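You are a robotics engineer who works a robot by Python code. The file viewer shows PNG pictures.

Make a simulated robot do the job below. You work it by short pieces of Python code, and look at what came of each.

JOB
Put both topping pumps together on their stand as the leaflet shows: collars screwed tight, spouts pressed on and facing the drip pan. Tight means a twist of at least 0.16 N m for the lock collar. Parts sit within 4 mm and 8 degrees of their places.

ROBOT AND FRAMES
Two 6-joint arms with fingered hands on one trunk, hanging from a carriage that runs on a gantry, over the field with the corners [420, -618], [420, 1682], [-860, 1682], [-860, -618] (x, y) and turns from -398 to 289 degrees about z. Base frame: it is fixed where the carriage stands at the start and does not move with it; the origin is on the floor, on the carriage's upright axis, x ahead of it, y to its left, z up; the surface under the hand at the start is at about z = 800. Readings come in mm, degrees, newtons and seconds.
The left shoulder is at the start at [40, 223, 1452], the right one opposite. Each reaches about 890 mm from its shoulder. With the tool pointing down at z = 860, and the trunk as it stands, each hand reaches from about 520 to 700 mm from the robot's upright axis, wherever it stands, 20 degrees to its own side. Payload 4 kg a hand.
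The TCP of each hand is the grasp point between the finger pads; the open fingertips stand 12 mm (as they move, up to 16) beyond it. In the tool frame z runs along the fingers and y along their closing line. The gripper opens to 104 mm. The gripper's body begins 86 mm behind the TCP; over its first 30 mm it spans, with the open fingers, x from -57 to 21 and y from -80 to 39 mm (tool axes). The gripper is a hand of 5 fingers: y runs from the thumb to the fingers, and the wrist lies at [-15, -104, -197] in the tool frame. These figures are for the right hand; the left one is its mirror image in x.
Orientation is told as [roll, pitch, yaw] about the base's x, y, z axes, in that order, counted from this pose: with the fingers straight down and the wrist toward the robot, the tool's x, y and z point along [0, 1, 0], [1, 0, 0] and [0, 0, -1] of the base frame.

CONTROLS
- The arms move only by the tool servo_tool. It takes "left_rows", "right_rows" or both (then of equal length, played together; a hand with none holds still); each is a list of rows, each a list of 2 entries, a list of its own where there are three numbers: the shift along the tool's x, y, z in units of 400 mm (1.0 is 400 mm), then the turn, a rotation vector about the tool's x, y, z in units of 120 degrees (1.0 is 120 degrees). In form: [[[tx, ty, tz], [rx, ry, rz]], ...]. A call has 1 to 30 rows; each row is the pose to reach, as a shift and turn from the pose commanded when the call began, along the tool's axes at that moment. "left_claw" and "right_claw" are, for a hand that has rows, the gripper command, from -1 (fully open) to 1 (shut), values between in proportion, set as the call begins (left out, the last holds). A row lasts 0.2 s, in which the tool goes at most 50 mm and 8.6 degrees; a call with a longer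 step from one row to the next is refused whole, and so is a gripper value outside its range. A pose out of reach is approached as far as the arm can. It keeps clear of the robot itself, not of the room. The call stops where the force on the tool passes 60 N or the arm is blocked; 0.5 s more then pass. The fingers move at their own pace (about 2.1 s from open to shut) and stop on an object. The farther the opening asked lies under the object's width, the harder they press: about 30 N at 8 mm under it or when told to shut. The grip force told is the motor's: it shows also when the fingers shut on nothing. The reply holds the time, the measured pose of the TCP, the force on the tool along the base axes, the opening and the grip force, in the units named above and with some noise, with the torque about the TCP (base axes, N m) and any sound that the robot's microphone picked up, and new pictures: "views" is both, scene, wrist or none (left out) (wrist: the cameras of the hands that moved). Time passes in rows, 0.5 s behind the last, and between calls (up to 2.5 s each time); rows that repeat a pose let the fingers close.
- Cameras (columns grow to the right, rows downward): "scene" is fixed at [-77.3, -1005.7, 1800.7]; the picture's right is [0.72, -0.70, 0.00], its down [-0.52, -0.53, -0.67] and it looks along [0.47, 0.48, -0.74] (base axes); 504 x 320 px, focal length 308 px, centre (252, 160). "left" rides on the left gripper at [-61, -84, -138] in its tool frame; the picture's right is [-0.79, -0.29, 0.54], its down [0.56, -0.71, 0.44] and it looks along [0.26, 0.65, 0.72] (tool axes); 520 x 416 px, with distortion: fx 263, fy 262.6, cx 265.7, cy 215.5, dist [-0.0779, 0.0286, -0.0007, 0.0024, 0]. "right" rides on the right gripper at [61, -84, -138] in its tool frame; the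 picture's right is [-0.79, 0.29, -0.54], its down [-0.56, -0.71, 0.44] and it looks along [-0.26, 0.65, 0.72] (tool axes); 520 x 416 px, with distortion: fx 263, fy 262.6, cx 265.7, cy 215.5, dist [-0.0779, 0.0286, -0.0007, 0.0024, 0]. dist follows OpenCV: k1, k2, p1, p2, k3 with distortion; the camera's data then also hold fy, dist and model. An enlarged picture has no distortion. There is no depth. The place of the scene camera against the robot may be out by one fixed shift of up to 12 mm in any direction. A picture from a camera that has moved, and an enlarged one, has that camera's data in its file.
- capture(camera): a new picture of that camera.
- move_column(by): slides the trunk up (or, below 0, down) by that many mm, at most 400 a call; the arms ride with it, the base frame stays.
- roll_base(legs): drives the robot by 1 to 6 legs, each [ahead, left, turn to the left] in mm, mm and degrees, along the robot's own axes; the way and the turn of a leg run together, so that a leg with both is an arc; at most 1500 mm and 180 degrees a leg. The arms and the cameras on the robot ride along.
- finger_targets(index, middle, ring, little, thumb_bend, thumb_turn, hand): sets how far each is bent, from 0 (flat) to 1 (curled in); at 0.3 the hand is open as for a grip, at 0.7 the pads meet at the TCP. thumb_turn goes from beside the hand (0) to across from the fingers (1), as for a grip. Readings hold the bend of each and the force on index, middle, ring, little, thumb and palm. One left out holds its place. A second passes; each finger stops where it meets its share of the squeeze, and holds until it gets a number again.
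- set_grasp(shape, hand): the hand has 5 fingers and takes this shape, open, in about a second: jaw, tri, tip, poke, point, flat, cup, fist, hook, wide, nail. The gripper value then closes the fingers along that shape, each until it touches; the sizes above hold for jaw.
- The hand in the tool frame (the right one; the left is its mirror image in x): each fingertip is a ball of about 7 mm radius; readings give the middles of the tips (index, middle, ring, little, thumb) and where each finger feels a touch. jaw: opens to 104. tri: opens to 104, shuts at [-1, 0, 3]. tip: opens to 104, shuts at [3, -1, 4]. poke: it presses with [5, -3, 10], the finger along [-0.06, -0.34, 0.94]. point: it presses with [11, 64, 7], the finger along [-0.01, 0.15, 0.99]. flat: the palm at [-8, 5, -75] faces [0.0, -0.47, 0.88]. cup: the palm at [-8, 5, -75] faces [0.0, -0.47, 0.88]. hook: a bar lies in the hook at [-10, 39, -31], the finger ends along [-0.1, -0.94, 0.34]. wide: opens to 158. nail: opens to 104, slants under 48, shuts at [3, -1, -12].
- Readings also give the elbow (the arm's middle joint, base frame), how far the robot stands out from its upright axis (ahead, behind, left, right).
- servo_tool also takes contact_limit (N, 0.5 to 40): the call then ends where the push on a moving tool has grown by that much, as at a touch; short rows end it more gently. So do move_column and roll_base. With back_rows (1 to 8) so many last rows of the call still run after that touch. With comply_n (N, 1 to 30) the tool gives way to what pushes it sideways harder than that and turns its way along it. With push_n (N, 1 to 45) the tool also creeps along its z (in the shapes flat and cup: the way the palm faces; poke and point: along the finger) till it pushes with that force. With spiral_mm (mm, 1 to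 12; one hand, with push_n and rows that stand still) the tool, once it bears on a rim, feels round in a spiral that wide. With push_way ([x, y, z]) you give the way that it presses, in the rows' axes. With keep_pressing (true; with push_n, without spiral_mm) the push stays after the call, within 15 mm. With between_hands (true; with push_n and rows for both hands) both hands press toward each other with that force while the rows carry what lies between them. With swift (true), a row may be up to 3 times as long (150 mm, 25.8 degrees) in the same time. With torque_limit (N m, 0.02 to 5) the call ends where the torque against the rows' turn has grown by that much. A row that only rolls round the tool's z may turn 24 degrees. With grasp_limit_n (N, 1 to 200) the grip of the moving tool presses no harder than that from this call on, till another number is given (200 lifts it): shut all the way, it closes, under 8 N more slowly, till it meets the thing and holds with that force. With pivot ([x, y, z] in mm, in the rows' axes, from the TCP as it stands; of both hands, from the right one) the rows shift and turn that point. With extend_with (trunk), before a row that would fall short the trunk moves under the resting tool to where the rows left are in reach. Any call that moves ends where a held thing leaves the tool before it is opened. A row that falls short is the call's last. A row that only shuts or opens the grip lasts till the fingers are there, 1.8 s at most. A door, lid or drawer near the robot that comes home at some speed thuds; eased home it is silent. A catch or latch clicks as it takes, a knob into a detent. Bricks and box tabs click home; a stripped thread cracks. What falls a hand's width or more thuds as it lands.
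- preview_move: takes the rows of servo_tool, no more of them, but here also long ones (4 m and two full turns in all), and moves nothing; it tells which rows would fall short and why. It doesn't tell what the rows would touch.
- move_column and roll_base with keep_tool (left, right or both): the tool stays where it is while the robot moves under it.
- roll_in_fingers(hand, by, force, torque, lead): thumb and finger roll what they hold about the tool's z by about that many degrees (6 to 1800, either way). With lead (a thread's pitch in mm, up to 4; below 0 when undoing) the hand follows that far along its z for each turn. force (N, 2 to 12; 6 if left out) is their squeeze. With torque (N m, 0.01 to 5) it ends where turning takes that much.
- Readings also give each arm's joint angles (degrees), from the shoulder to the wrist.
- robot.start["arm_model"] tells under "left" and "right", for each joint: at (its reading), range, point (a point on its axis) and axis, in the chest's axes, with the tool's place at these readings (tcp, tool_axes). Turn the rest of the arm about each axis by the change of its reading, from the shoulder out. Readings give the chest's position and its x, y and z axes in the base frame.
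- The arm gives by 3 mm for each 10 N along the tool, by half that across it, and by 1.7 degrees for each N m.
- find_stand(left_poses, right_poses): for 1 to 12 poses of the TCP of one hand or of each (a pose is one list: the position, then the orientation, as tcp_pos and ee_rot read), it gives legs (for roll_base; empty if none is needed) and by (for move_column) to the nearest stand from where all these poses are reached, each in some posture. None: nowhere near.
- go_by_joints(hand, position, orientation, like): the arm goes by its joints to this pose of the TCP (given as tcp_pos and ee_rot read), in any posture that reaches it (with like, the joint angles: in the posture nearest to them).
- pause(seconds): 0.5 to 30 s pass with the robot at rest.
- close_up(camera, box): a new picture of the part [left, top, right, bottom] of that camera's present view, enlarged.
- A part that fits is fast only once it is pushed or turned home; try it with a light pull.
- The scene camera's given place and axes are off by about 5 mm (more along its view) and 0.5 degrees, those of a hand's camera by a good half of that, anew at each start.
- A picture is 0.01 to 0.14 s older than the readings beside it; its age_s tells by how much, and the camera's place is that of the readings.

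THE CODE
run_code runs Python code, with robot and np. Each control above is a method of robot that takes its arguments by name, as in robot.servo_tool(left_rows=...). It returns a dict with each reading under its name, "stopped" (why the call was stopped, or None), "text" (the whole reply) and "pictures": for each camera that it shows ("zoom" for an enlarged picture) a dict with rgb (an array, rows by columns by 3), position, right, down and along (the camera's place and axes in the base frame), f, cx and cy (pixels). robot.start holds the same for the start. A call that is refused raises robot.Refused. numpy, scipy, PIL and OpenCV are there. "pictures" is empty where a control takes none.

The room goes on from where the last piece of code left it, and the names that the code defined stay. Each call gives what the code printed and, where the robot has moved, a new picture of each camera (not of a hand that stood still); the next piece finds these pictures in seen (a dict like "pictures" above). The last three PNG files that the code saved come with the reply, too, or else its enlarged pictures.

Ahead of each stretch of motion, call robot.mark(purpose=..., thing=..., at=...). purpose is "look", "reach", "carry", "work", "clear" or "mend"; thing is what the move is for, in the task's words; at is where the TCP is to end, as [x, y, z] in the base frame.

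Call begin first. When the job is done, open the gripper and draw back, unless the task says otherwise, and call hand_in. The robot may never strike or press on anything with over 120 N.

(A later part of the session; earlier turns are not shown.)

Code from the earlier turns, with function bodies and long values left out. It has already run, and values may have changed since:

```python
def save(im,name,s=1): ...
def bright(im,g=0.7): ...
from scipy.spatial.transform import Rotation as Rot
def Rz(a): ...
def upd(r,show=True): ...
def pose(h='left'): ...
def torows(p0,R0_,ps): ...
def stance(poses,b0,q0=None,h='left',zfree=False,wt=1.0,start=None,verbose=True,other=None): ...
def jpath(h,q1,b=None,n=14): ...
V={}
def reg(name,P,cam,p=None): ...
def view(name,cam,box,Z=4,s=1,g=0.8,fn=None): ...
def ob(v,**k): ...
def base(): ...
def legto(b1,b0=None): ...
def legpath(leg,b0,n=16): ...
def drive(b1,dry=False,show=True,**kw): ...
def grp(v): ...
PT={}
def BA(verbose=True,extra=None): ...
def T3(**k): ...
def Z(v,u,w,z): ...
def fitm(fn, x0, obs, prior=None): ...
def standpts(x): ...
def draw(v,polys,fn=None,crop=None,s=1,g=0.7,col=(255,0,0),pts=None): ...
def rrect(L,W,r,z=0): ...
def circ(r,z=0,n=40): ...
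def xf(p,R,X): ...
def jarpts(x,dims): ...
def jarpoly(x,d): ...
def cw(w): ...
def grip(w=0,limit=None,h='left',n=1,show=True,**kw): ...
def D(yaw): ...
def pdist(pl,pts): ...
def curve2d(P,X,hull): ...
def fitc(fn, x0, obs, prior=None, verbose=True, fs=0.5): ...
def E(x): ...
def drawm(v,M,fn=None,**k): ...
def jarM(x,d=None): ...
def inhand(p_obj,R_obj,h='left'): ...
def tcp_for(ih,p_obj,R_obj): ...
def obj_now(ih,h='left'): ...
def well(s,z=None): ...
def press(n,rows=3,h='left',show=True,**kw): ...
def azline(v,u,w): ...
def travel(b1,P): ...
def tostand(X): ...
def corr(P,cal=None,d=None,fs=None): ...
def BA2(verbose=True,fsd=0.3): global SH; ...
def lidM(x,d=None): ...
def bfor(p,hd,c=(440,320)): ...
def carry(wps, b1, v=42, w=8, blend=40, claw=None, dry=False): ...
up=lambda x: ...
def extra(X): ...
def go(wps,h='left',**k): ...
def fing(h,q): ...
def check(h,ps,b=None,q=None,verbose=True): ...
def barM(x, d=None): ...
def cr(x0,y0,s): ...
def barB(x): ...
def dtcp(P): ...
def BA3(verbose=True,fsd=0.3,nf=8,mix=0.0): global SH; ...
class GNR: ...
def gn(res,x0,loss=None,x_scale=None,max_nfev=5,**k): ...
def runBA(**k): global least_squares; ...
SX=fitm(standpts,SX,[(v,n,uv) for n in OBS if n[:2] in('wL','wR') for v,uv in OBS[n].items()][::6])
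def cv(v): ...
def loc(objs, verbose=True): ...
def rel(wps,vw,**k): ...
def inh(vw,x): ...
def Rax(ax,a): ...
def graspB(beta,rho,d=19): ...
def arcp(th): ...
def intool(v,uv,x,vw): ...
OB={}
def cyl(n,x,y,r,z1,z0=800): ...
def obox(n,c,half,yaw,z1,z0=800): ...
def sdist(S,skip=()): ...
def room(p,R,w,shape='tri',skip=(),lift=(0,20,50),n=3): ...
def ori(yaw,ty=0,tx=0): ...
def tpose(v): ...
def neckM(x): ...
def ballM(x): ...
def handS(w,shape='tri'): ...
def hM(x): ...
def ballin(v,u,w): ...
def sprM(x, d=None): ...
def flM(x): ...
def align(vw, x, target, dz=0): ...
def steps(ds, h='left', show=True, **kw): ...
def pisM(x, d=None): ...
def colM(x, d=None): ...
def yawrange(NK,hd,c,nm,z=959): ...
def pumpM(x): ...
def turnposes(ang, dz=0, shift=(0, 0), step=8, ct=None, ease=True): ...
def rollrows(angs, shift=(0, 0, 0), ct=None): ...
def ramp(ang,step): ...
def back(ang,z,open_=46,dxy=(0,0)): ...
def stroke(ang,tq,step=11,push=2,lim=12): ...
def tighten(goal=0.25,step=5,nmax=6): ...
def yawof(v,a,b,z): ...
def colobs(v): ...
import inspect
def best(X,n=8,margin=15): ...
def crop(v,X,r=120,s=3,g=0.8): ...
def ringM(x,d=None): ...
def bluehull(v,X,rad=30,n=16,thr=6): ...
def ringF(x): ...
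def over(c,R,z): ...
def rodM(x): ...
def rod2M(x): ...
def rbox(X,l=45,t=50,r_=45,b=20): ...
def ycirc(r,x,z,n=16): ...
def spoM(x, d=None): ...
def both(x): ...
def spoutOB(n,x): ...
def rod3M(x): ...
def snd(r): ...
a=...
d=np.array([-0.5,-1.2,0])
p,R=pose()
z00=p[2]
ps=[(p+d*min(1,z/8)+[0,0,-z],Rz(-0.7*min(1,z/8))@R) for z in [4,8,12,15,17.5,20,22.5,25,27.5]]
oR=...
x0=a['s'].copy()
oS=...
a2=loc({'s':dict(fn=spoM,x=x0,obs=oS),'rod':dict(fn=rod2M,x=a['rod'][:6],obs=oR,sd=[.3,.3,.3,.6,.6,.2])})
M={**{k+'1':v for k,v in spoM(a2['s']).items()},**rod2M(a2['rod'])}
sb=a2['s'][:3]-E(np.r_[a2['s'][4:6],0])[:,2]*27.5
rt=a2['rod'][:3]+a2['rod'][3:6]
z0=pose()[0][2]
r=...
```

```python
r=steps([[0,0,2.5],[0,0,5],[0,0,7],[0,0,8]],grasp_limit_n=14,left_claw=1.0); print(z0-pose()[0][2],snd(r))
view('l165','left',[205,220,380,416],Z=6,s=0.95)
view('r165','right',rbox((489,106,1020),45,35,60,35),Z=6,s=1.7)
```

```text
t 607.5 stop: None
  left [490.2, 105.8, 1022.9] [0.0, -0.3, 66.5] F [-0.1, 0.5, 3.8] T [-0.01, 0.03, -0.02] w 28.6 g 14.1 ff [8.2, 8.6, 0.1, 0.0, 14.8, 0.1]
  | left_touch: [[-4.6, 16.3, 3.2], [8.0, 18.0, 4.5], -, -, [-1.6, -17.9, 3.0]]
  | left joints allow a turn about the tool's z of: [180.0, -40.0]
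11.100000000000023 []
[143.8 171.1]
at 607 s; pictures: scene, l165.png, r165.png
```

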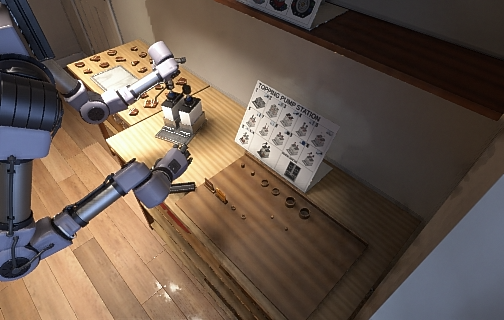

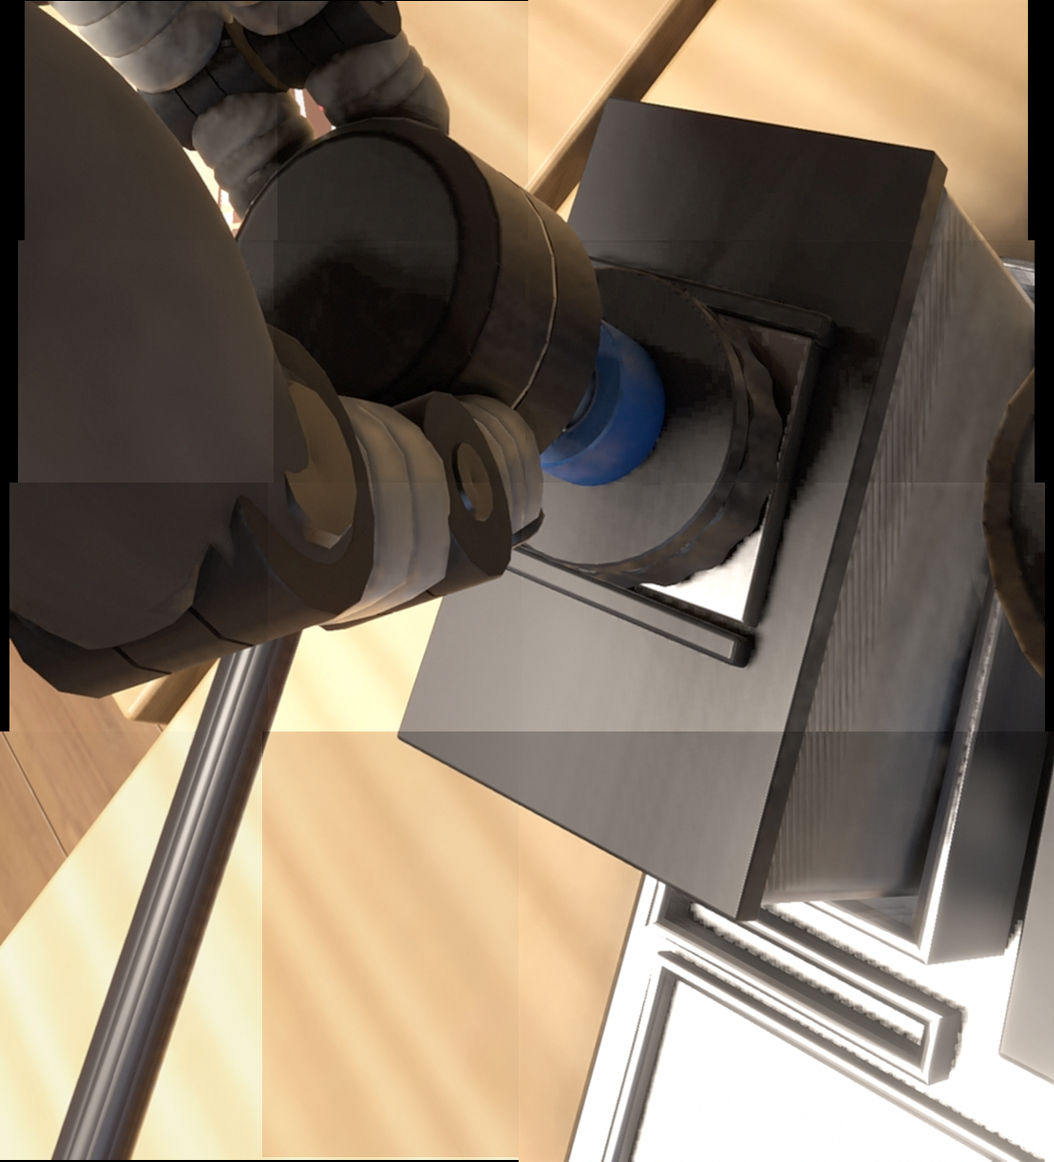

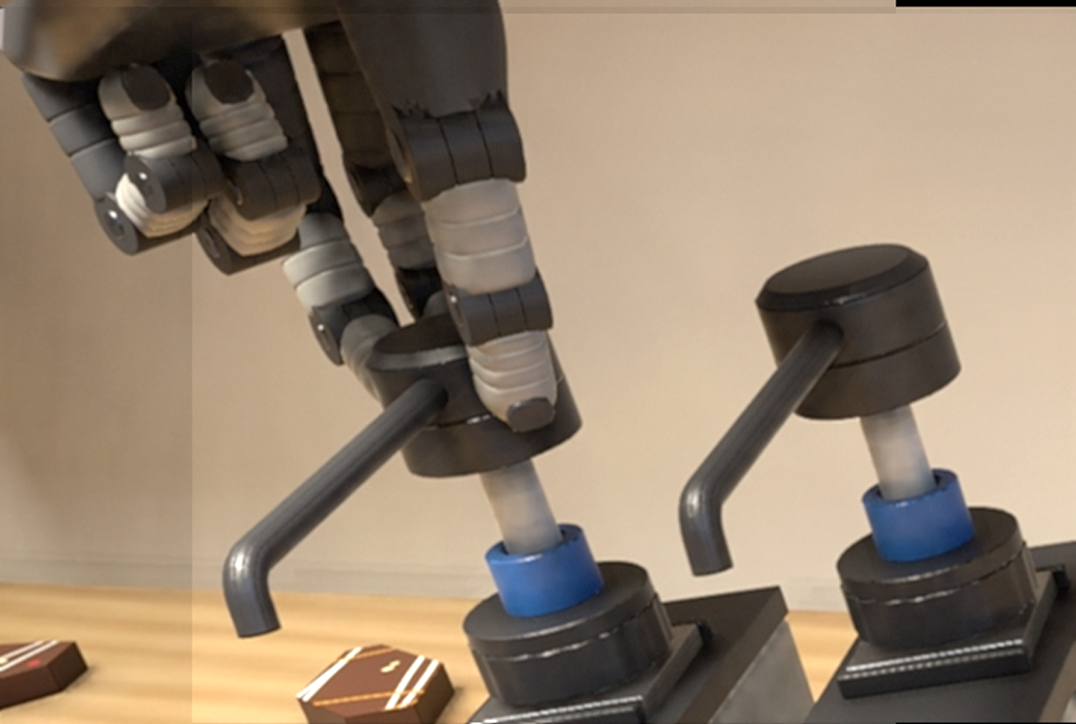

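```python
oL=[('r165','H',[(566,385),(581,422),(558,445),(500,467),(440,478),(412,473),(400,448),(366,358),(393,333)]),('r165','Ht',[(405,389),(330,456),(255,522),(425,424),(352,490),(285,551)]),('r165','Ptip',[(257,630)]),
('l165','H',[(385,117),(430,126),(470,152),(532,190),(577,230),(599,277),(603,325),(593,385),(567,428),(542,453),(335,127),(290,160),(245,222)]),('l165','Ht',[(221,655),(142,890),(56,1150),(298,640),(217,890),(133,1150)])]
oR=[('r165','H',[(880,244),(915,250),(928,263),(945,320),(960,372),(935,395),(880,413),(825,418),(775,350),(755,300),(780,273),(825,253)]),('r165','Ht',[(805,332),(750,405),(700,470),(830,370),(775,436),(733,492)]),('r165','Ptip',[(713,570)])]
cL=[('r165','top',[(464,630),(482,604),(620,562),(645,570)]),('r165','H',[(482,678),(502,703),(557,703),(627,678),(670,640),(659,599)])]
cR=[('r165','top',[(837,570),(855,543),(990,507),(1013,514)]),('r165','H',[(850,620),(868,645),(925,645),(995,620),(1035,590),(1026,548)])]
a=loc({'L':dict(fn=spoM,x=[489,106.5,1031.5,202.5,0,0],obs=oL,sd=[1,1,5,5,1,1]),'R':dict(fn=spoM,x=np.r_[523,25.2,1031.5,202.3,0,0],obs=oR,sd=[1,1,5,5,0.7,0.7]),
 'cL':dict(fn=colM,x=[489.3,106.2,965.6],obs=cL,sd=[.7,.7,.5]),'cR':dict(fn=colM,x=[522.2,24.4,965.6],obs=cR,sd=[.7,.7,.5])})
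SPL=a['L']; spoutOB('L',SPL[:4])
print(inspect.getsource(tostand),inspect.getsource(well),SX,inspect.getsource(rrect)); print({k:np.round(tostand(v),1).tolist() for k,v in PT.items()})
```

```text
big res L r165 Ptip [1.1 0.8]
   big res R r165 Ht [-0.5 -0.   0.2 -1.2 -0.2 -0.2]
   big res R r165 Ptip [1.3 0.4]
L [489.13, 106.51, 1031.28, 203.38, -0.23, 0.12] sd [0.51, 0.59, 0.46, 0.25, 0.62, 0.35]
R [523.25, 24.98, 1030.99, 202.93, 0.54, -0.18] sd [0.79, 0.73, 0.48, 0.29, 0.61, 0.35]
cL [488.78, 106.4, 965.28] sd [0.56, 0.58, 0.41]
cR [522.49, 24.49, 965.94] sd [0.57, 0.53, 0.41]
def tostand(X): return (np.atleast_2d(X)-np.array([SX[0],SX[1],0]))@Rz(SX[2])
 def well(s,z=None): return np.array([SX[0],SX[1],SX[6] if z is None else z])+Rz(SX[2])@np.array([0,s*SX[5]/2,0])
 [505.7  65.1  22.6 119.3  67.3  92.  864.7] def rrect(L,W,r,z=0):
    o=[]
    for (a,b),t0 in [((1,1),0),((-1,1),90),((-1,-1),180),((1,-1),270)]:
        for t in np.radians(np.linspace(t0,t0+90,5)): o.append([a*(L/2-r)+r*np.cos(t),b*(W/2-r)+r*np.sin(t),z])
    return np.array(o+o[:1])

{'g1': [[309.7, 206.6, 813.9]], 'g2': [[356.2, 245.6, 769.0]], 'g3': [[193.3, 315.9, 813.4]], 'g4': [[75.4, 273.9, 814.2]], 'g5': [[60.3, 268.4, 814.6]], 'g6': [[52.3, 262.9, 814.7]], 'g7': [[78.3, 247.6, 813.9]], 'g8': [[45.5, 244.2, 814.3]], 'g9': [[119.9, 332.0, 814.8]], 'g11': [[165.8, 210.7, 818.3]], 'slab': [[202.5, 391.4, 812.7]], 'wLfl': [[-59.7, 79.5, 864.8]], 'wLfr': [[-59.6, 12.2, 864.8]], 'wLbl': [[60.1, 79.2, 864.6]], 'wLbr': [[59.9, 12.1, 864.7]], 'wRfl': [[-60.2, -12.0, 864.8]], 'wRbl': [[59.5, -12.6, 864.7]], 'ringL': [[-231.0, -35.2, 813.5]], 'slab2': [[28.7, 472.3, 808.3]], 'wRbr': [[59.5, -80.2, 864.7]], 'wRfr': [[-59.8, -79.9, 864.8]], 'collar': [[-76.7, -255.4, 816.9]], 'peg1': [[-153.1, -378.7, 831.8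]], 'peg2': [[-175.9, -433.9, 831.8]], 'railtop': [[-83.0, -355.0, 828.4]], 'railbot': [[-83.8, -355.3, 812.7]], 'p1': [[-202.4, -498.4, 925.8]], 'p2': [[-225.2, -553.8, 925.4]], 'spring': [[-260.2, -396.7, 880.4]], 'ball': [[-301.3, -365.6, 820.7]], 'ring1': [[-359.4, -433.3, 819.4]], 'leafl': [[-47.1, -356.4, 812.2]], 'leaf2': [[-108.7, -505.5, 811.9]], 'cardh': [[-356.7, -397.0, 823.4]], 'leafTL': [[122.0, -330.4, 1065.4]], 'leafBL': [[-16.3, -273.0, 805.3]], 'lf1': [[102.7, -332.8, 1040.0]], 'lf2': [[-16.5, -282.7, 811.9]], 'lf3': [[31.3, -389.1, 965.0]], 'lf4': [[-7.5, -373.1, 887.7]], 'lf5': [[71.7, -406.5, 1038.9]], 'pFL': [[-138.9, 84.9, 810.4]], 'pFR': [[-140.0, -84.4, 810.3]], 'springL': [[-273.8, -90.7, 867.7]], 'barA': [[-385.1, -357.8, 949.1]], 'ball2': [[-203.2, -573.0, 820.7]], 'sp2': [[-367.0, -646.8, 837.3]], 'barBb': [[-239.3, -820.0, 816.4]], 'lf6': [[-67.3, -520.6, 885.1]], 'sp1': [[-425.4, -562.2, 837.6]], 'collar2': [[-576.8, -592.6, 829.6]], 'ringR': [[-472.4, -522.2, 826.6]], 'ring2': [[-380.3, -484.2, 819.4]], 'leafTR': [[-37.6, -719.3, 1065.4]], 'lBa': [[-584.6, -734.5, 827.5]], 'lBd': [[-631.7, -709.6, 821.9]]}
at 607 s; pictures: none, as the robot has not moved
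```

```python
def S2B(u,v,z): return np.array([SX[0],SX[1],0])+Rz(SX[2])@np.array([u,v,z],float)
def rect(u0,u1,v0,v1,z): return np.array([S2B(u,v,z) for u,v in [(u0,v0),(u1,v0),(u1,v1),(u0,v1),(u0,v0)]])
def frontM(x):
    us,a_,vc,b_,zs,zp,u0,u1,w,zr,t,t2=x; M={}
    for n,s in (('L',1),('R',-1)):
        for cn,(i,j) in dict(br=(1,-1),fr=(-1,-1),fl=(-1,1),bl=(1,1)).items():
            M['P'+n+cn]=[S2B(us+i*a_,s*vc+j*b_,zs)]; M['P'+n+cn+'0']=[S2B(us+i*a_,s*vc+j*b_,zp)]; M['P'+n+cn+'i']=[S2B(us+i*(a_-t),s*vc+j*(b_-t),zp)]
        M['s'+n]=rect(us-a_,us+a_,s*vc-b_,s*vc+b_,zs); M['si'+n]=rect(us-a_+t,us+a_-t,s*vc-b_+t,s*vc+b_-t,zp)
    for cn,(u,j,i) in dict(br=(u1,-1,-1),fr=(u0,-1,1),fl=(u0,1,1),bl=(u1,1,-1)).items():
        M['PP'+cn]=[S2B(u,j*w,zr)]; M['PP'+cn+'i']=[S2B(u+i*t2,j*(w-t2),zp)]
    M['rim']=rect(u0,u1,-w,w,zr); M['rimi']=rect(u0+t2,u1-t2,-w+t2,w-t2,zp)
    M['PwRfl']=[S2B(-60,-12.2,864.7)]; M['PwRfl0']=[S2B(-60,-12.2,zp)]; M['PwLfr']=[S2B(-60,12.2,864.7)]; M['PwLfr0']=[S2B(-60,12.2,zp)]; M['PwLfl']=[S2B(-60,79.6,864.7)]; M['PwLfl0']=[S2B(-60,79.6,zp)]
    return {k:np.array(v) for k,v in M.items()}
ob={'l135b':dict(Rbr=(201,124),Rfr=(264,122),Rfl=(253,379),Rbl=(188,375),Rfl0=(258,402),Rbl0=(191,395),Rbri=(223,160),Rfri=(245,160),Lbr=(177,547),Lfr=(246,557),Lfl=(233,888),Lbl=(158,873),Lbri=(200,577),Lfri=(224,580),Pbr=(290,140),Pfr=(597,138),Pbl=(267,897),Pbri=(309,165),Pfri=(571,164),wRfl=(85,328),wRfl0=(125,411),wLfr=(72,457),wLfr0=(116,524),wLfl=(37,878),wLfl0=(89,882)),
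'l136b':dict(Rbr=(99,165),Rfr=(145,149),Rfl=(218,365),Rbl=(162,375),Rfl0=(226,387),Rbl0=(174,400),Lbr=(211,527),Lfr=(270,517),Lfl=(366,828),Lbl=(306,836),Lfl0=(381,839),Lbl0=(313,843),Pbr=(174,160),Pfr=(399,88),Pbl=(407,828),Pfl=(755,798),wRfl=(65,341),wRfl0=(118,434),wLfr=(96,458),wLfr0=(150,533),wLfl=(203,848),wLfl0=(246,878)),
'r140s':dict(Lbl=(395,600),Lfr=(558,509),Pbl=(432,626),Pfl=(525,664),Rbl=(614,444),Rfr=(750,371),wLfl=(315,499),wLfl0=(374,626),wLfr=(489,388),wRfl=(548,352),wRfl0=(591,474))}
oo=[(v,'P'+k,[p]) for v in ob for k,p in ob[v].items()]
a=loc({'f':dict(fn=frontM,x=[-78,6,46,30,821,811,-136,-87,76,817,3,3],obs=oo)}); FX=a['f']
M={k:v for k,v in frontM(FX).items() if k[0]!='P'}
drawm('l135b',M,'a.png',g=1.0); drawm('r140s',M,'b.png',crop=[300,300,900,760],s=1.7); drawm('l162',M,'c.png',crop=[600,820,1054,1162],s=2,g=1.5)
```

```text
big res f l135b PLfl [-0.   1.6]
   big res f l135b PLfri [1.6 0.6]
   big res f l136b PRbr [-1.   0.2]
   big res f l136b PLfl [2.5 0.4]
   big res f r140s PLfr [-0.2 -1.2]
f [-78.06, 5.49, 45.87, 28.77, 825.12, 812.64, -136.09, -88.19, 73.74, 818.34, 3.05, 3.1] sd [0.13, 0.07, 0.1, 0.09, 0.41, 0.43, 0.21, 0.19, 0.17, 0.46, 0.17, 0.21]
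at 607 s; pictures: a.png, b.png, c.png
```

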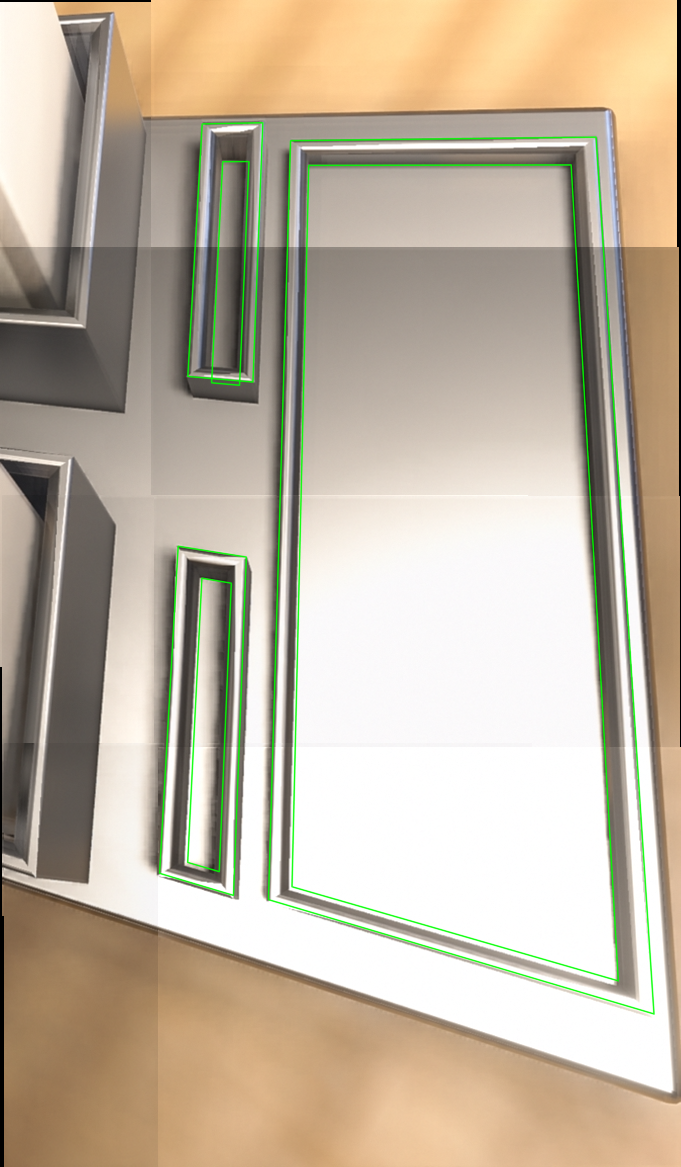

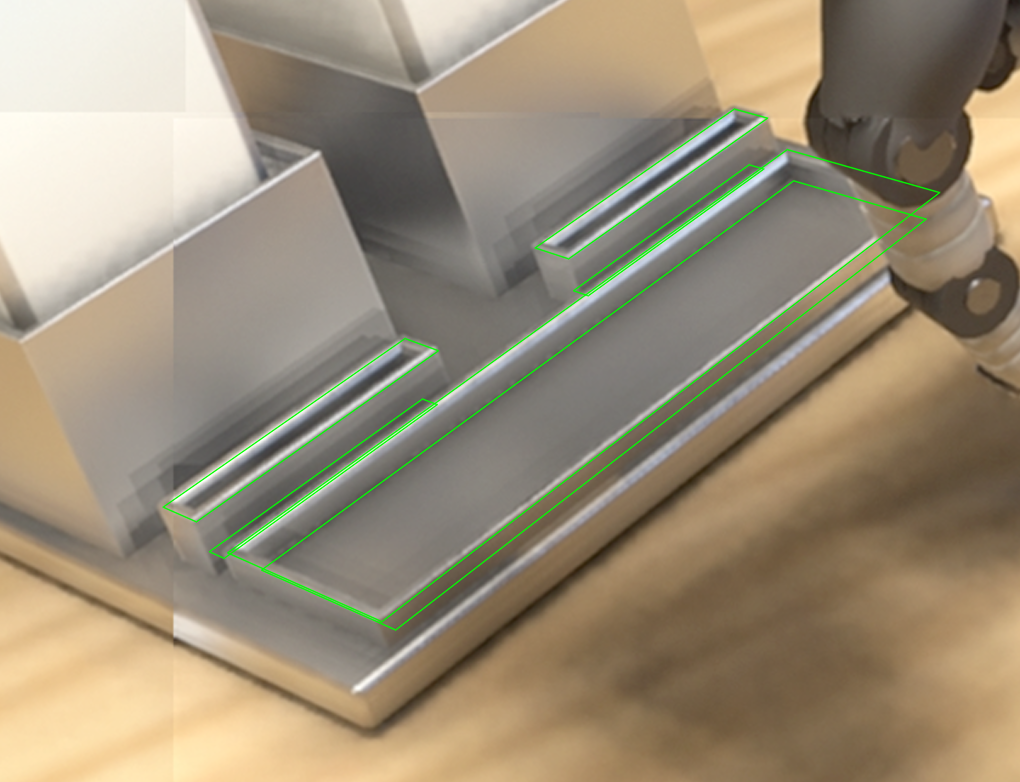

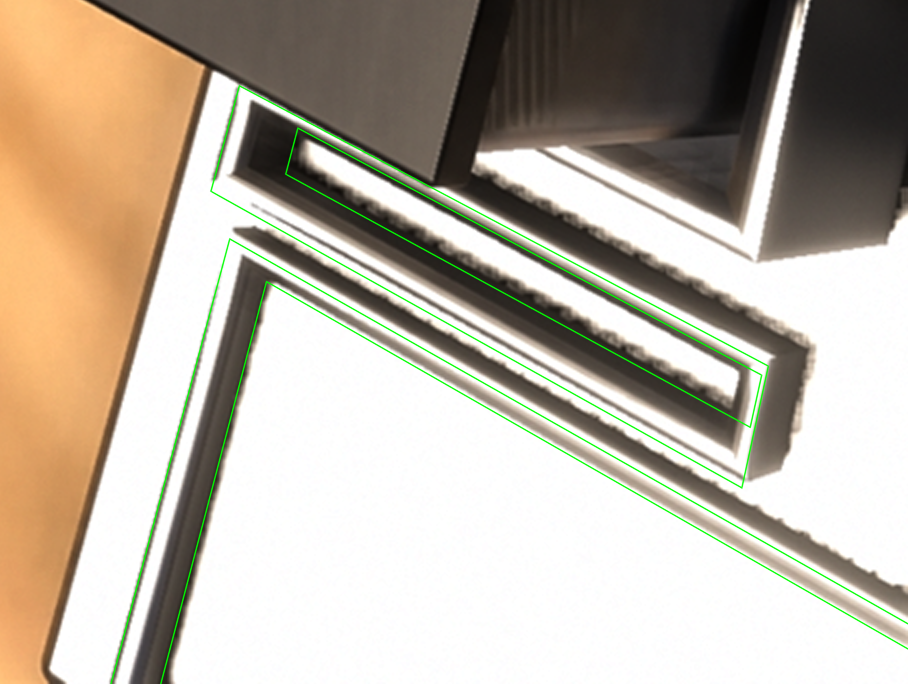

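```python
view('r165p','right',[200,338,325,416],Z=6,s=1.3)
save(bright(V['l59b']['rgb'],0.7),'a.png'); save(bright(V['r59b']['rgb'],0.7),'b.png')
```

```text
at 607 s; pictures: r165p.png, a.png, b.png
```

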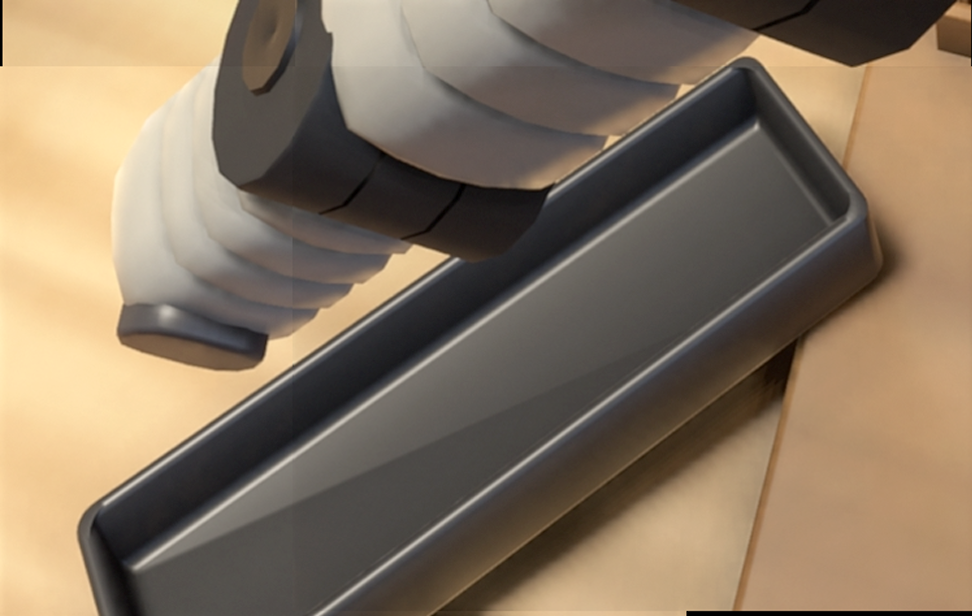

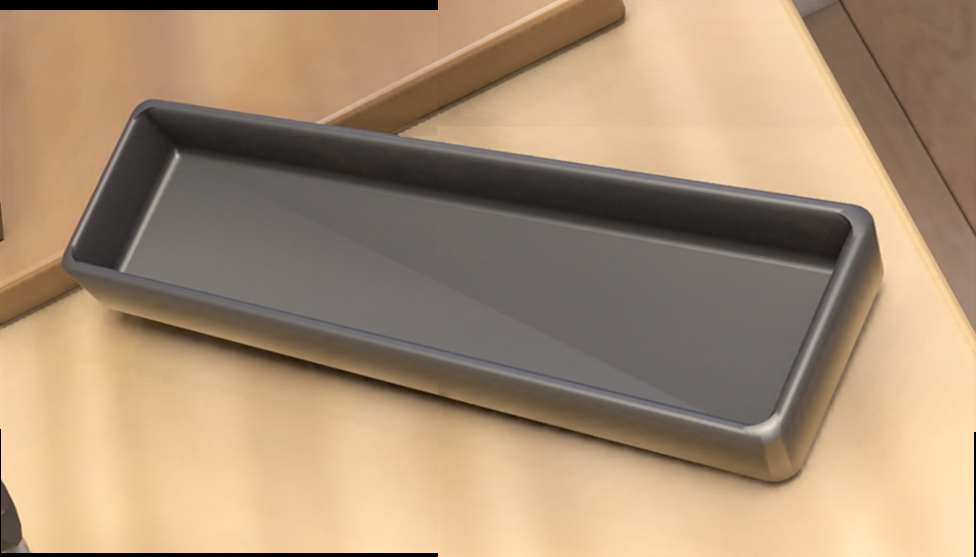

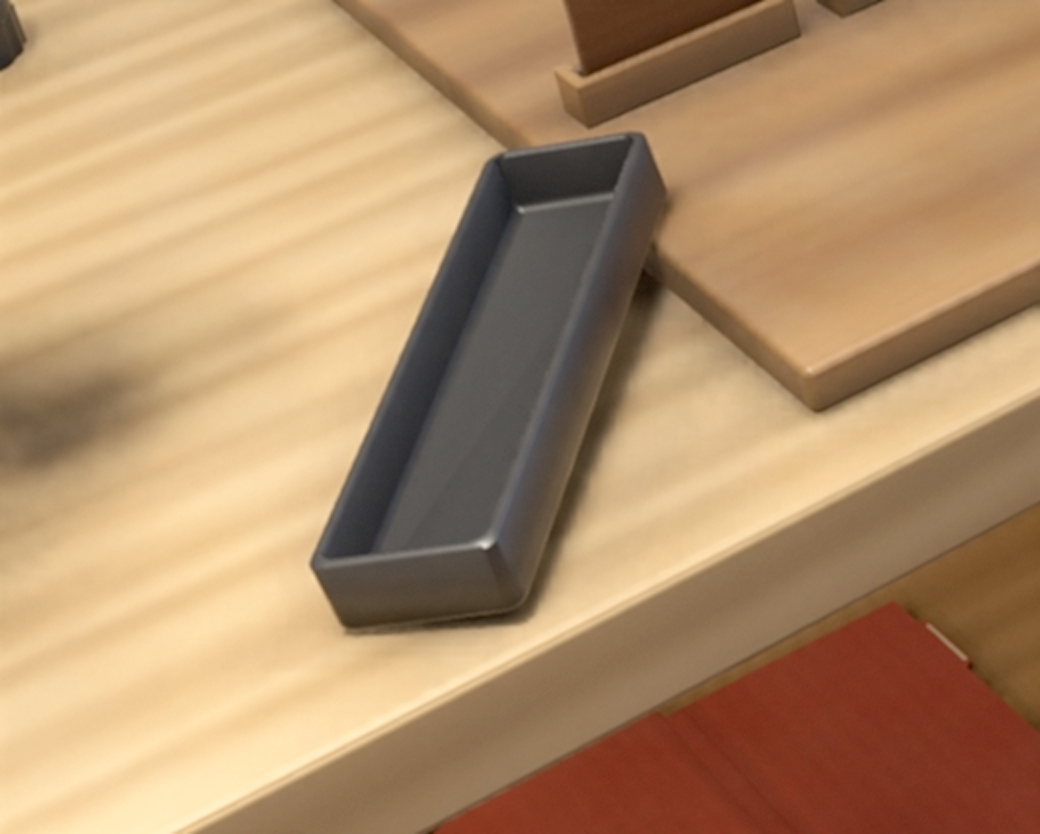

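```python
PD=[140,40,16,4]
def panR(x): return Rz(x[3])@Rot.from_euler('xy',[x[4],x[5]],degrees=True).as_matrix()
def panM(x,d=None):
    # origin: middle of the rim; x axis along the length; x=[xyz,yaw,roll,pitch]
    d=PD if d is None else d; R=panR(x); f=lambda X:xf(x[:3],R,np.array(X,float))
    return dict(H=f(np.r_[rrect(d[0]-1.6,d[1]-1.6,d[3]-0.8,0),rrect(d[0],d[1],d[3],-0.8),rrect(d[0],d[1],d[3],-d[2]+0.8),rrect(d[0]-1.6,d[1]-1.6,d[3]-0.8,-d[2])]),top=f(rrect(d[0],d[1],d[3],-0.5)),bot=f(rrect(d[0],d[1],d[3],-d[2])),inn=f(rrect(d[0]-6,d[1]-6,1,0)),Pc=f([[0,0,0]]))
oP=[('l59b','H',[(150,99),(400,136),(650,174),(858,205),(873,220),(884,275),(850,365),(803,465),(778,482),(560,427),(330,368),(105,307),(62,263),(95,190),(132,113)]),
('r59b','H',[(632,133),(648,142),(666,192),(640,275),(580,455),(525,600),(505,613),(420,622),(345,629),(311,566),(400,360),(487,163),(505,153),(570,142)]),
('r165p','H',[(742,57),(765,70),(860,192),(872,215),(882,262),(865,290),(660,445),(450,605),(97,610),(78,530),(95,500),(250,393),(440,265),(620,140)]),
('l140p','H',[(180,163),(450,157),(700,151),(935,146),(950,160),(962,245),(920,340),(858,452),(825,474),(500,442),(250,415),(118,401),(76,338),(115,262),(162,177)])]
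a=loc({'p':dict(fn=lambda x:panM(x[:6],x[6:]),x=[235,-255,822,-36,0,-5,140,40,16,4],obs=oP)})
PN=a['p'][:6]; PD=list(a['p'][6:])
drawm('l59b',panM(PN),'a.png'); drawm('r59b',panM(PN),'b.png',crop=[250,80,750,680]); drawm('r165p',panM(PN),'c.png')
print(np.round(panM(PN)['bot'][[2,7,12,17]],1))
```

```text
p [242.37, -244.9, 824.61, -39.91, -4.14, -3.98, 139.98, 39.91, 17.58, 4.24] sd [0.54, 0.54, 0.75, 0.11, 0.55, 0.17, 0.47, 0.4, 0.5, 0.5]
[[ 307.1 -276.4  810.5]
 [ 201.9 -188.4  801. ]
 [ 177.8 -216.9  803.7]
 [ 283.  -304.9  813.2]]
at 607 s; pictures: a.png, b.png, c.png
```

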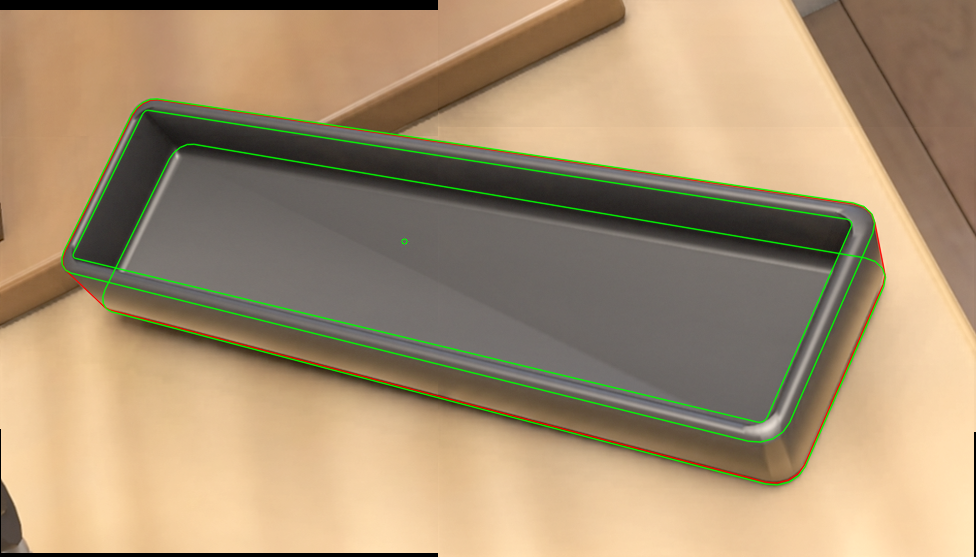

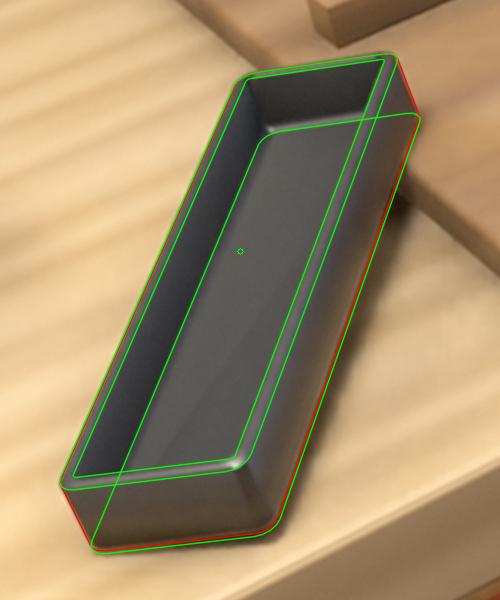

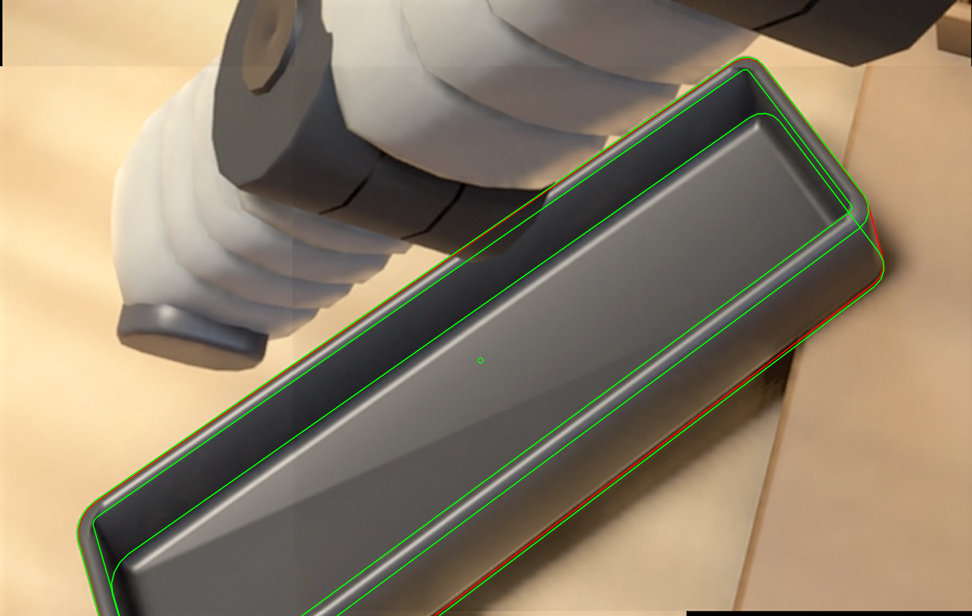

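```python
for k in ['rodL','rodR']: OB.pop(k,None)
def sbox(n,u0,u1,v0,v1,z1,z0=800): obox(n,S2B((u0+u1)/2,(v0+v1)/2,0)[:2],[(u1-u0)/2,(v1-v0)/2],SX[2],z1,z0)
for n,s in (('L',1),('R',-1)):
    sbox('well'+n,-60,60,s*46-33.7,s*46+33.7,864.7); sbox('jar'+n,-54,54,s*46-28,s*46+28,933); sbox('lid'+n,-56.5,56.5,s*46-29.5,s*46+29.5,941,931)
    sbox('slot'+n,-83.5,-72.5,s*46-28.8,s*46+28.8,825.1); OB['col'+n]=('c',*S2B(0,s*45,0)[:2],22,940,1031)
sbox('plate',-140,70,-85,85,812.6)
Rp=ori(22.6,0,0)
for tx in [0,-5,-8]:
  for v in [-4,0,4]:
    Rp=ori(22.6,0,tx); print(tx,v,[room(over(S2B(-112.1,v,0),Rp,831),Rp,w,lift=(0,10,25),n=4,skip=('plate',)) for w in (32,42)])
print(np.round(handS(32),0).astype(int).tolist())
```

```text
0 -4 [[(-0.1, 'slotR'), (6.3, 'slotL'), (6.6, 'wellR'), (8.1, 'wellL')], [(-3.1, 'slotR'), (4.4, 'wellR'), (5.1, 'slotL'), (6.1, 'wellL')]]
0 0 [[(2.7, 'slotR'), (2.9, 'slotL'), (6.6, 'wellR'), (6.9, 'wellL')], [(0.6, 'slotR'), (1.1, 'slotL'), (4.4, 'wellR'), (4.7, 'wellL')]]
0 4 [[(0.0, 'slotL'), (6.1, 'slotR'), (6.6, 'wellL'), (7.3, 'wellR')], [(-2.7, 'slotL'), (4.4, 'wellL'), (4.5, 'slotR'), (5.1, 'wellR')]]
-5 -4 [[(0.5, 'slotR'), (6.6, 'slotL'), (10.2, 'wellR'), (11.4, 'wellL')], [(-1.7, 'slotR'), (5.6, 'slotL'), (8.0, 'wellR'), (9.4, 'wellL')]]
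-5 0 [[(3.1, 'slotR'), (3.3, 'slotL'), (10.2, 'wellR'), (10.4, 'wellL')], [(1.5, 'slotR'), (1.9, 'slotL'), (8.1, 'wellR'), (8.3, 'wellL')]]
-5 4 [[(0.6, 'slotL'), (6.5, 'slotR'), (10.2, 'wellL'), (10.7, 'wellR')], [(-1.3, 'slotL'), (5.1, 'slotR'), (8.1, 'wellL'), (8.7, 'wellR')]]
-8 -4 [[(1.1, 'slotR'), (7.0, 'slotL'), (12.5, 'wellR'), (13.7, 'wellL')], [(-0.6, 'slotR'), (6.2, 'slotL'), (9.9, 'wellR'), (11.1, 'wellL')]]
-8 0 [[(3.6, 'slotR'), (3.7, 'slotL'), (12.6, 'wellR'), (12.8, 'wellL')], [(2.2, 'slotR'), (2.7, 'slotL'), (9.9, 'wellR'), (10.1, 'wellL')]]
-8 4 [[(1.2, 'slotL'), (6.8, 'slotR'), (12.5, 'wellL'), (13.0, 'wellR')], [(-0.2, 'slotL'), (5.7, 'slotR'), (9.9, 'wellL'), (10.6, 'wellR')]]
[[1, -24, 3, 8], [1, -27, -4, 8], [1, -30, -11, 9], [0, -33, -18, 10], [0, -33, -18, 10], [0, -35, -28, 11], [0, -38, -39, 12], [0, -40, -50, 13], [0, -40, -50, 15], [0, -38, -64, 15], [0, -35, -78, 16], [0, -33, -92, 16], [-8, 22, 4, 8], [-8, 25, -1, 8], [-8, 28, -6, 8], [-8, 30, -10, 9], [-8, 30, -10, 9], [-9, 32, -19, 9], [-10, 34, -27, 10], [-10, 35, -35, 10], [-10, 35, -35, 10], [-11, 28, -49, 10], [-11, 21, -64, 11], [-12, 14, -78, 11], [10, 22, 4, 8], [10, 25, -1, 8], [10, 28, -6, 8], [11, 30, -10, 9], [11, 30, -10, 9], [11, 32, -19, 9], [10, 34, -27, 10], [10, 35, -35, 10], [10, 35, -35, 10], [11, 28, -49, 10], [11, 21, -64, 11], [12, 14, -78, 11], [30, 13, -82, 10], [29, 15, -67, 10], [29, 16, -51, 10], [28, 18, -36, 10], [28, 18, -36, 10], [28, 10, -40, 10], [28, 1, -43, 9], [28, -7, -47, 9], [28, -7, -47, 9], [27, -6, -62, 8], [49, 8, -88, 10], [48, 9, -74, 10], [47, 11, -60, 10], [46, 12, -46, 10], [46, 12, -46, 10], [45, 5, -48, 10], [45, -3, -51, 9], [44, -10, -53, 9], [44, -10, -53, 9], [43, -9, -68, 8], [-7, 10, -86, 15], [-6, -4, -97, 16], [-5, -17, -108, 17],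 [-4, -31, -118, 17], [-3, -44, -129, 18], [-2, -58, -140, 19], [8, 10, -86, 15], [8, -4, -97, 16], [8, -17, -108, 17], [9, -31, -118, 17], [9, -44, -129, 18], [9, -58, -140, 19], [25, 10, -86, 15], [24, -4, -97, 16], [24, -17, -108, 17], [23, -31, -118, 17], [22, -44, -129, 18], [22, -58, -140, 19], [42, 10, -86, 15], [40, -4, -97, 16], [39, -17, -108, 17], [38, -31, -118, 17], [36, -44, -129, 18], [34, -58, -140, 19], [15, -66, -146, 38], [15, -80, -165, 40], [15, -104, -197, 58], [-25, -85, -160, 13], [-38, -87, -156, 16], [-51, -90, -151, 18], [-64, -92, -147, 21]]
at 607 s; pictures: none, as the robot has not moved
```

```python
save(bright(V['l66c']['rgb'],0.7),'a.png'); save(bright(V['r66']['rgb'],0.7),'b.png'); save(bright(V['l30']['rgb'],0.7),'c.png')
```

```text
at 607 s; pictures: a.png, b.png, c.png
```

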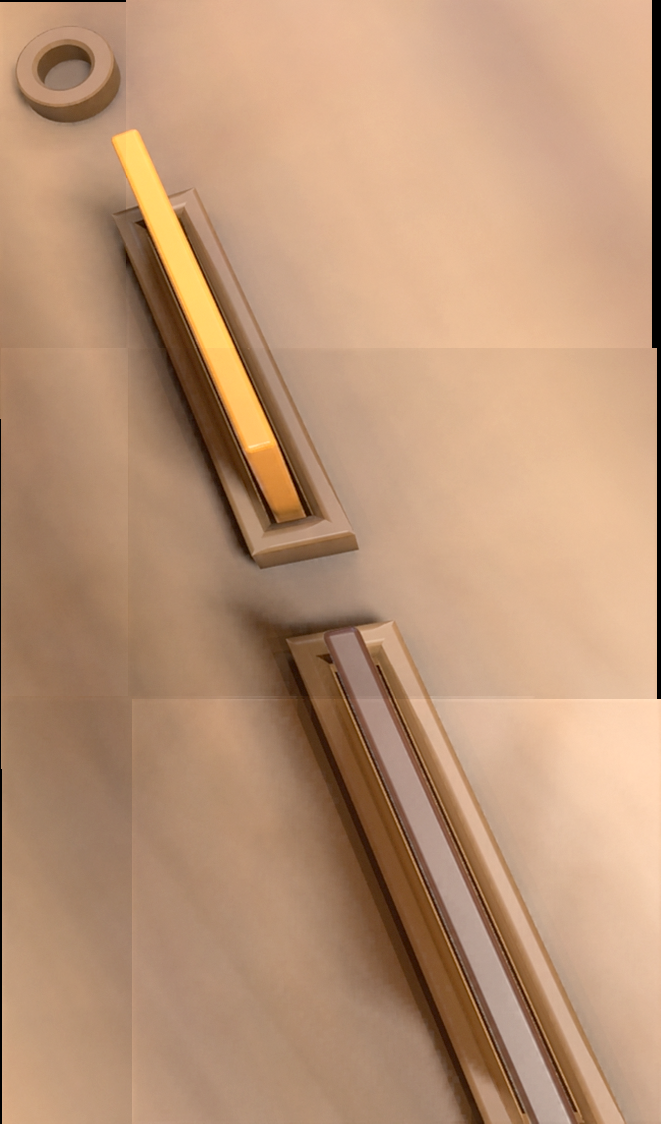

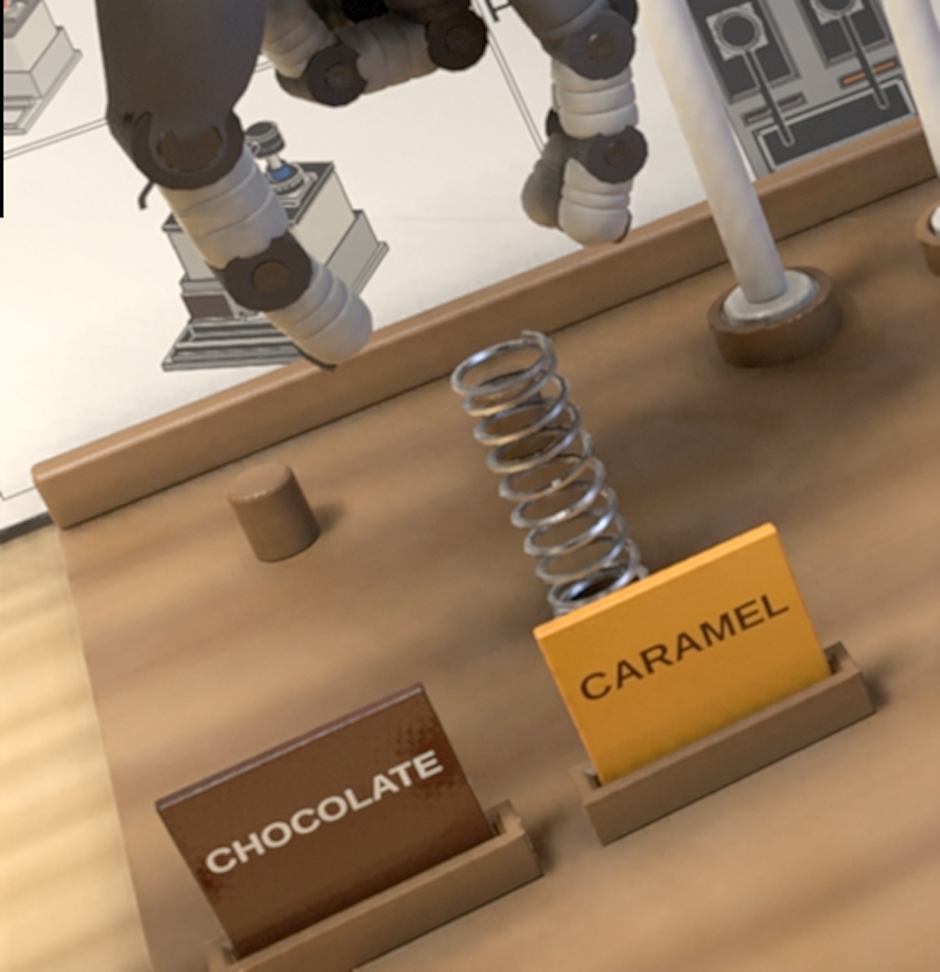

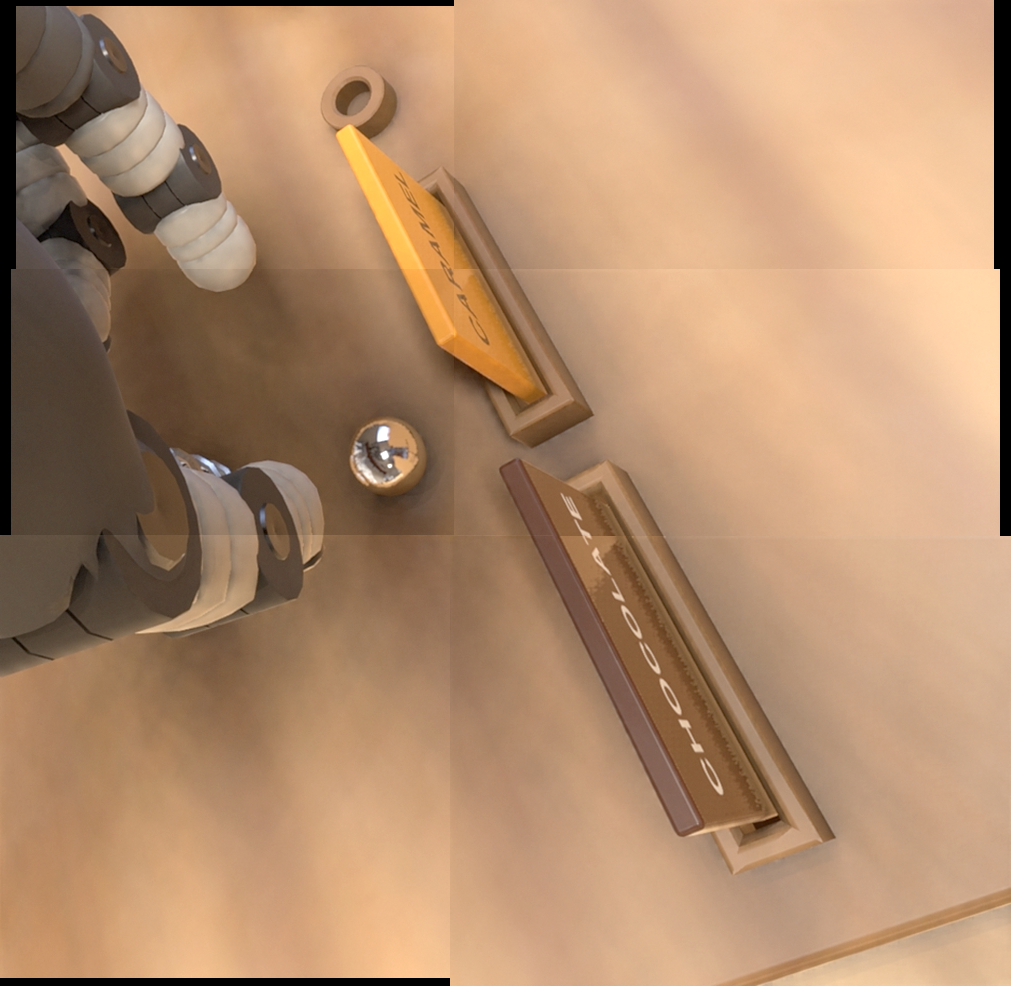

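```python
KD=[50,4,40]
def cardR(x): return Rz(x[3])@Rot.from_euler('xy',[x[4],x[5]],degrees=True).as_matrix()
def cardM(x,d=None):
    # origin: middle of the top edge; x axis = normal toward the back, y along the width; x=[xyz,yaw,roll,lean]
    W,T,H=KD if d is None else d; R=cardR(x); f=lambda X:xf(x[:3],R,np.array(X,float)); M={}
    for n,(i,j,k) in dict(tfl=(-1,1,0),tfr=(-1,-1,0),tbl=(1,1,0),tbr=(1,-1,0),bfl=(-1,1,1),bfr=(-1,-1,1),bbl=(1,1,1),bbr=(1,-1,1)).items(): M['P'+n]=f([[i*T/2,j*W/2,-k*H]])
    M['H']=np.concatenate(list(M.values())); M['front']=np.concatenate([M['P'+n] for n in ['tfl','tfr','bfr','bfl','tfl']]); return M
oK=[('l66c','Ptbr',[(111,137)]),('l66c','Ptfr',[(136,128)]),('l66c','Ptfl',[(277,444)]),('l66c','Ptbl',[(246,450)]),('l66c','H',[(303,512),(273,514)]),
('l30','Ptbr',[(335,132)]),('l30','Ptfr',[(350,124)]),('l30','Ptfl',[(457,337)]),('l30','Ptbl',[(439,345)]),('l30','H',[(520,399),(420,184)]),
('r66','Ptbl',[(533,629)]),('r66','Ptfl',[(538,639)]),('r66','Ptbr',[(771,521)]),('r66','Ptfr',[(777,530)]),('r66','H',[(829,668),(598,778)]),
('r162c','Ptbl',[(516,183)]),('r162c','Ptfl',[(513,202)]),('r162c','H',[(837,330),(820,415),(501,343),(760,231)])]
oC=[('l66c','Ptbr',[(323,632)]),('l66c','Ptfr',[(359,625)]),('l66c','H',[(530,1112),(577,1112)]),
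('l30','Ptbr',[(499,466)]),('l30','Ptfr',[(521,458)]),('l30','Ptfl',[(706,828)]),('l30','Ptbl',[(678,837)]),('l30','Pbfl',[(778,817)]),('l30','H',[(580,495)]),
('r66','Ptbl',[(155,801)]),('r66','Ptfl',[(160,811)]),('r66','Ptbr',[(420,682)]),('r66','Ptfr',[(425,691)]),('r66','H',[(492,830),(235,950)]),
('r162c','Ptbr',[(377,152)]),('r162c','Ptfr',[(376,168)]),('r162c','H',[(371,300),(210,119)])]
def both(x):
    A=cardM(x[:6],x[12:]); B=cardM(x[6:12],x[12:]); return {**{k+'1':v for k,v in A.items()},**{k+'2':v for k,v in B.items()}}
a=loc({'k':dict(fn=both,x=[338,-335,860,0,0,0,334,-408,860,0,0,0,50,4,46],obs=[(v,n+'1',p) for v,n,p in oC]+[(v,n+'2',p) for v,n,p in oK],sd=[9,9,9,5,.3,9,9,9,9,5,.3,9,5,2,5])})
x=a['k']; CH=x[:6]; CA=x[6:12]; KD=list(x[12:])
M={k:v for k,v in both(x).items() if k[0]!='P'}
drawm('l30',M,'a.png',crop=[280,80,900,900]); drawm('r66',M,'b.png',crop=[100,480,940,972])
```

```text
k [333.85, -335.91, 862.37, 0.22, 0.13, -0.86, 334.05, -407.78, 862.39, 0.12, -0.19, -0.29, 49.5, 3.7, 46.91] sd [0.57, 0.44, 0.8, 0.22, 0.19, 0.39, 0.57, 0.49, 0.76, 0.23, 0.21, 0.33, 0.17, 0.13, 2.28]
at 607 s; pictures: a.png, b.png
```

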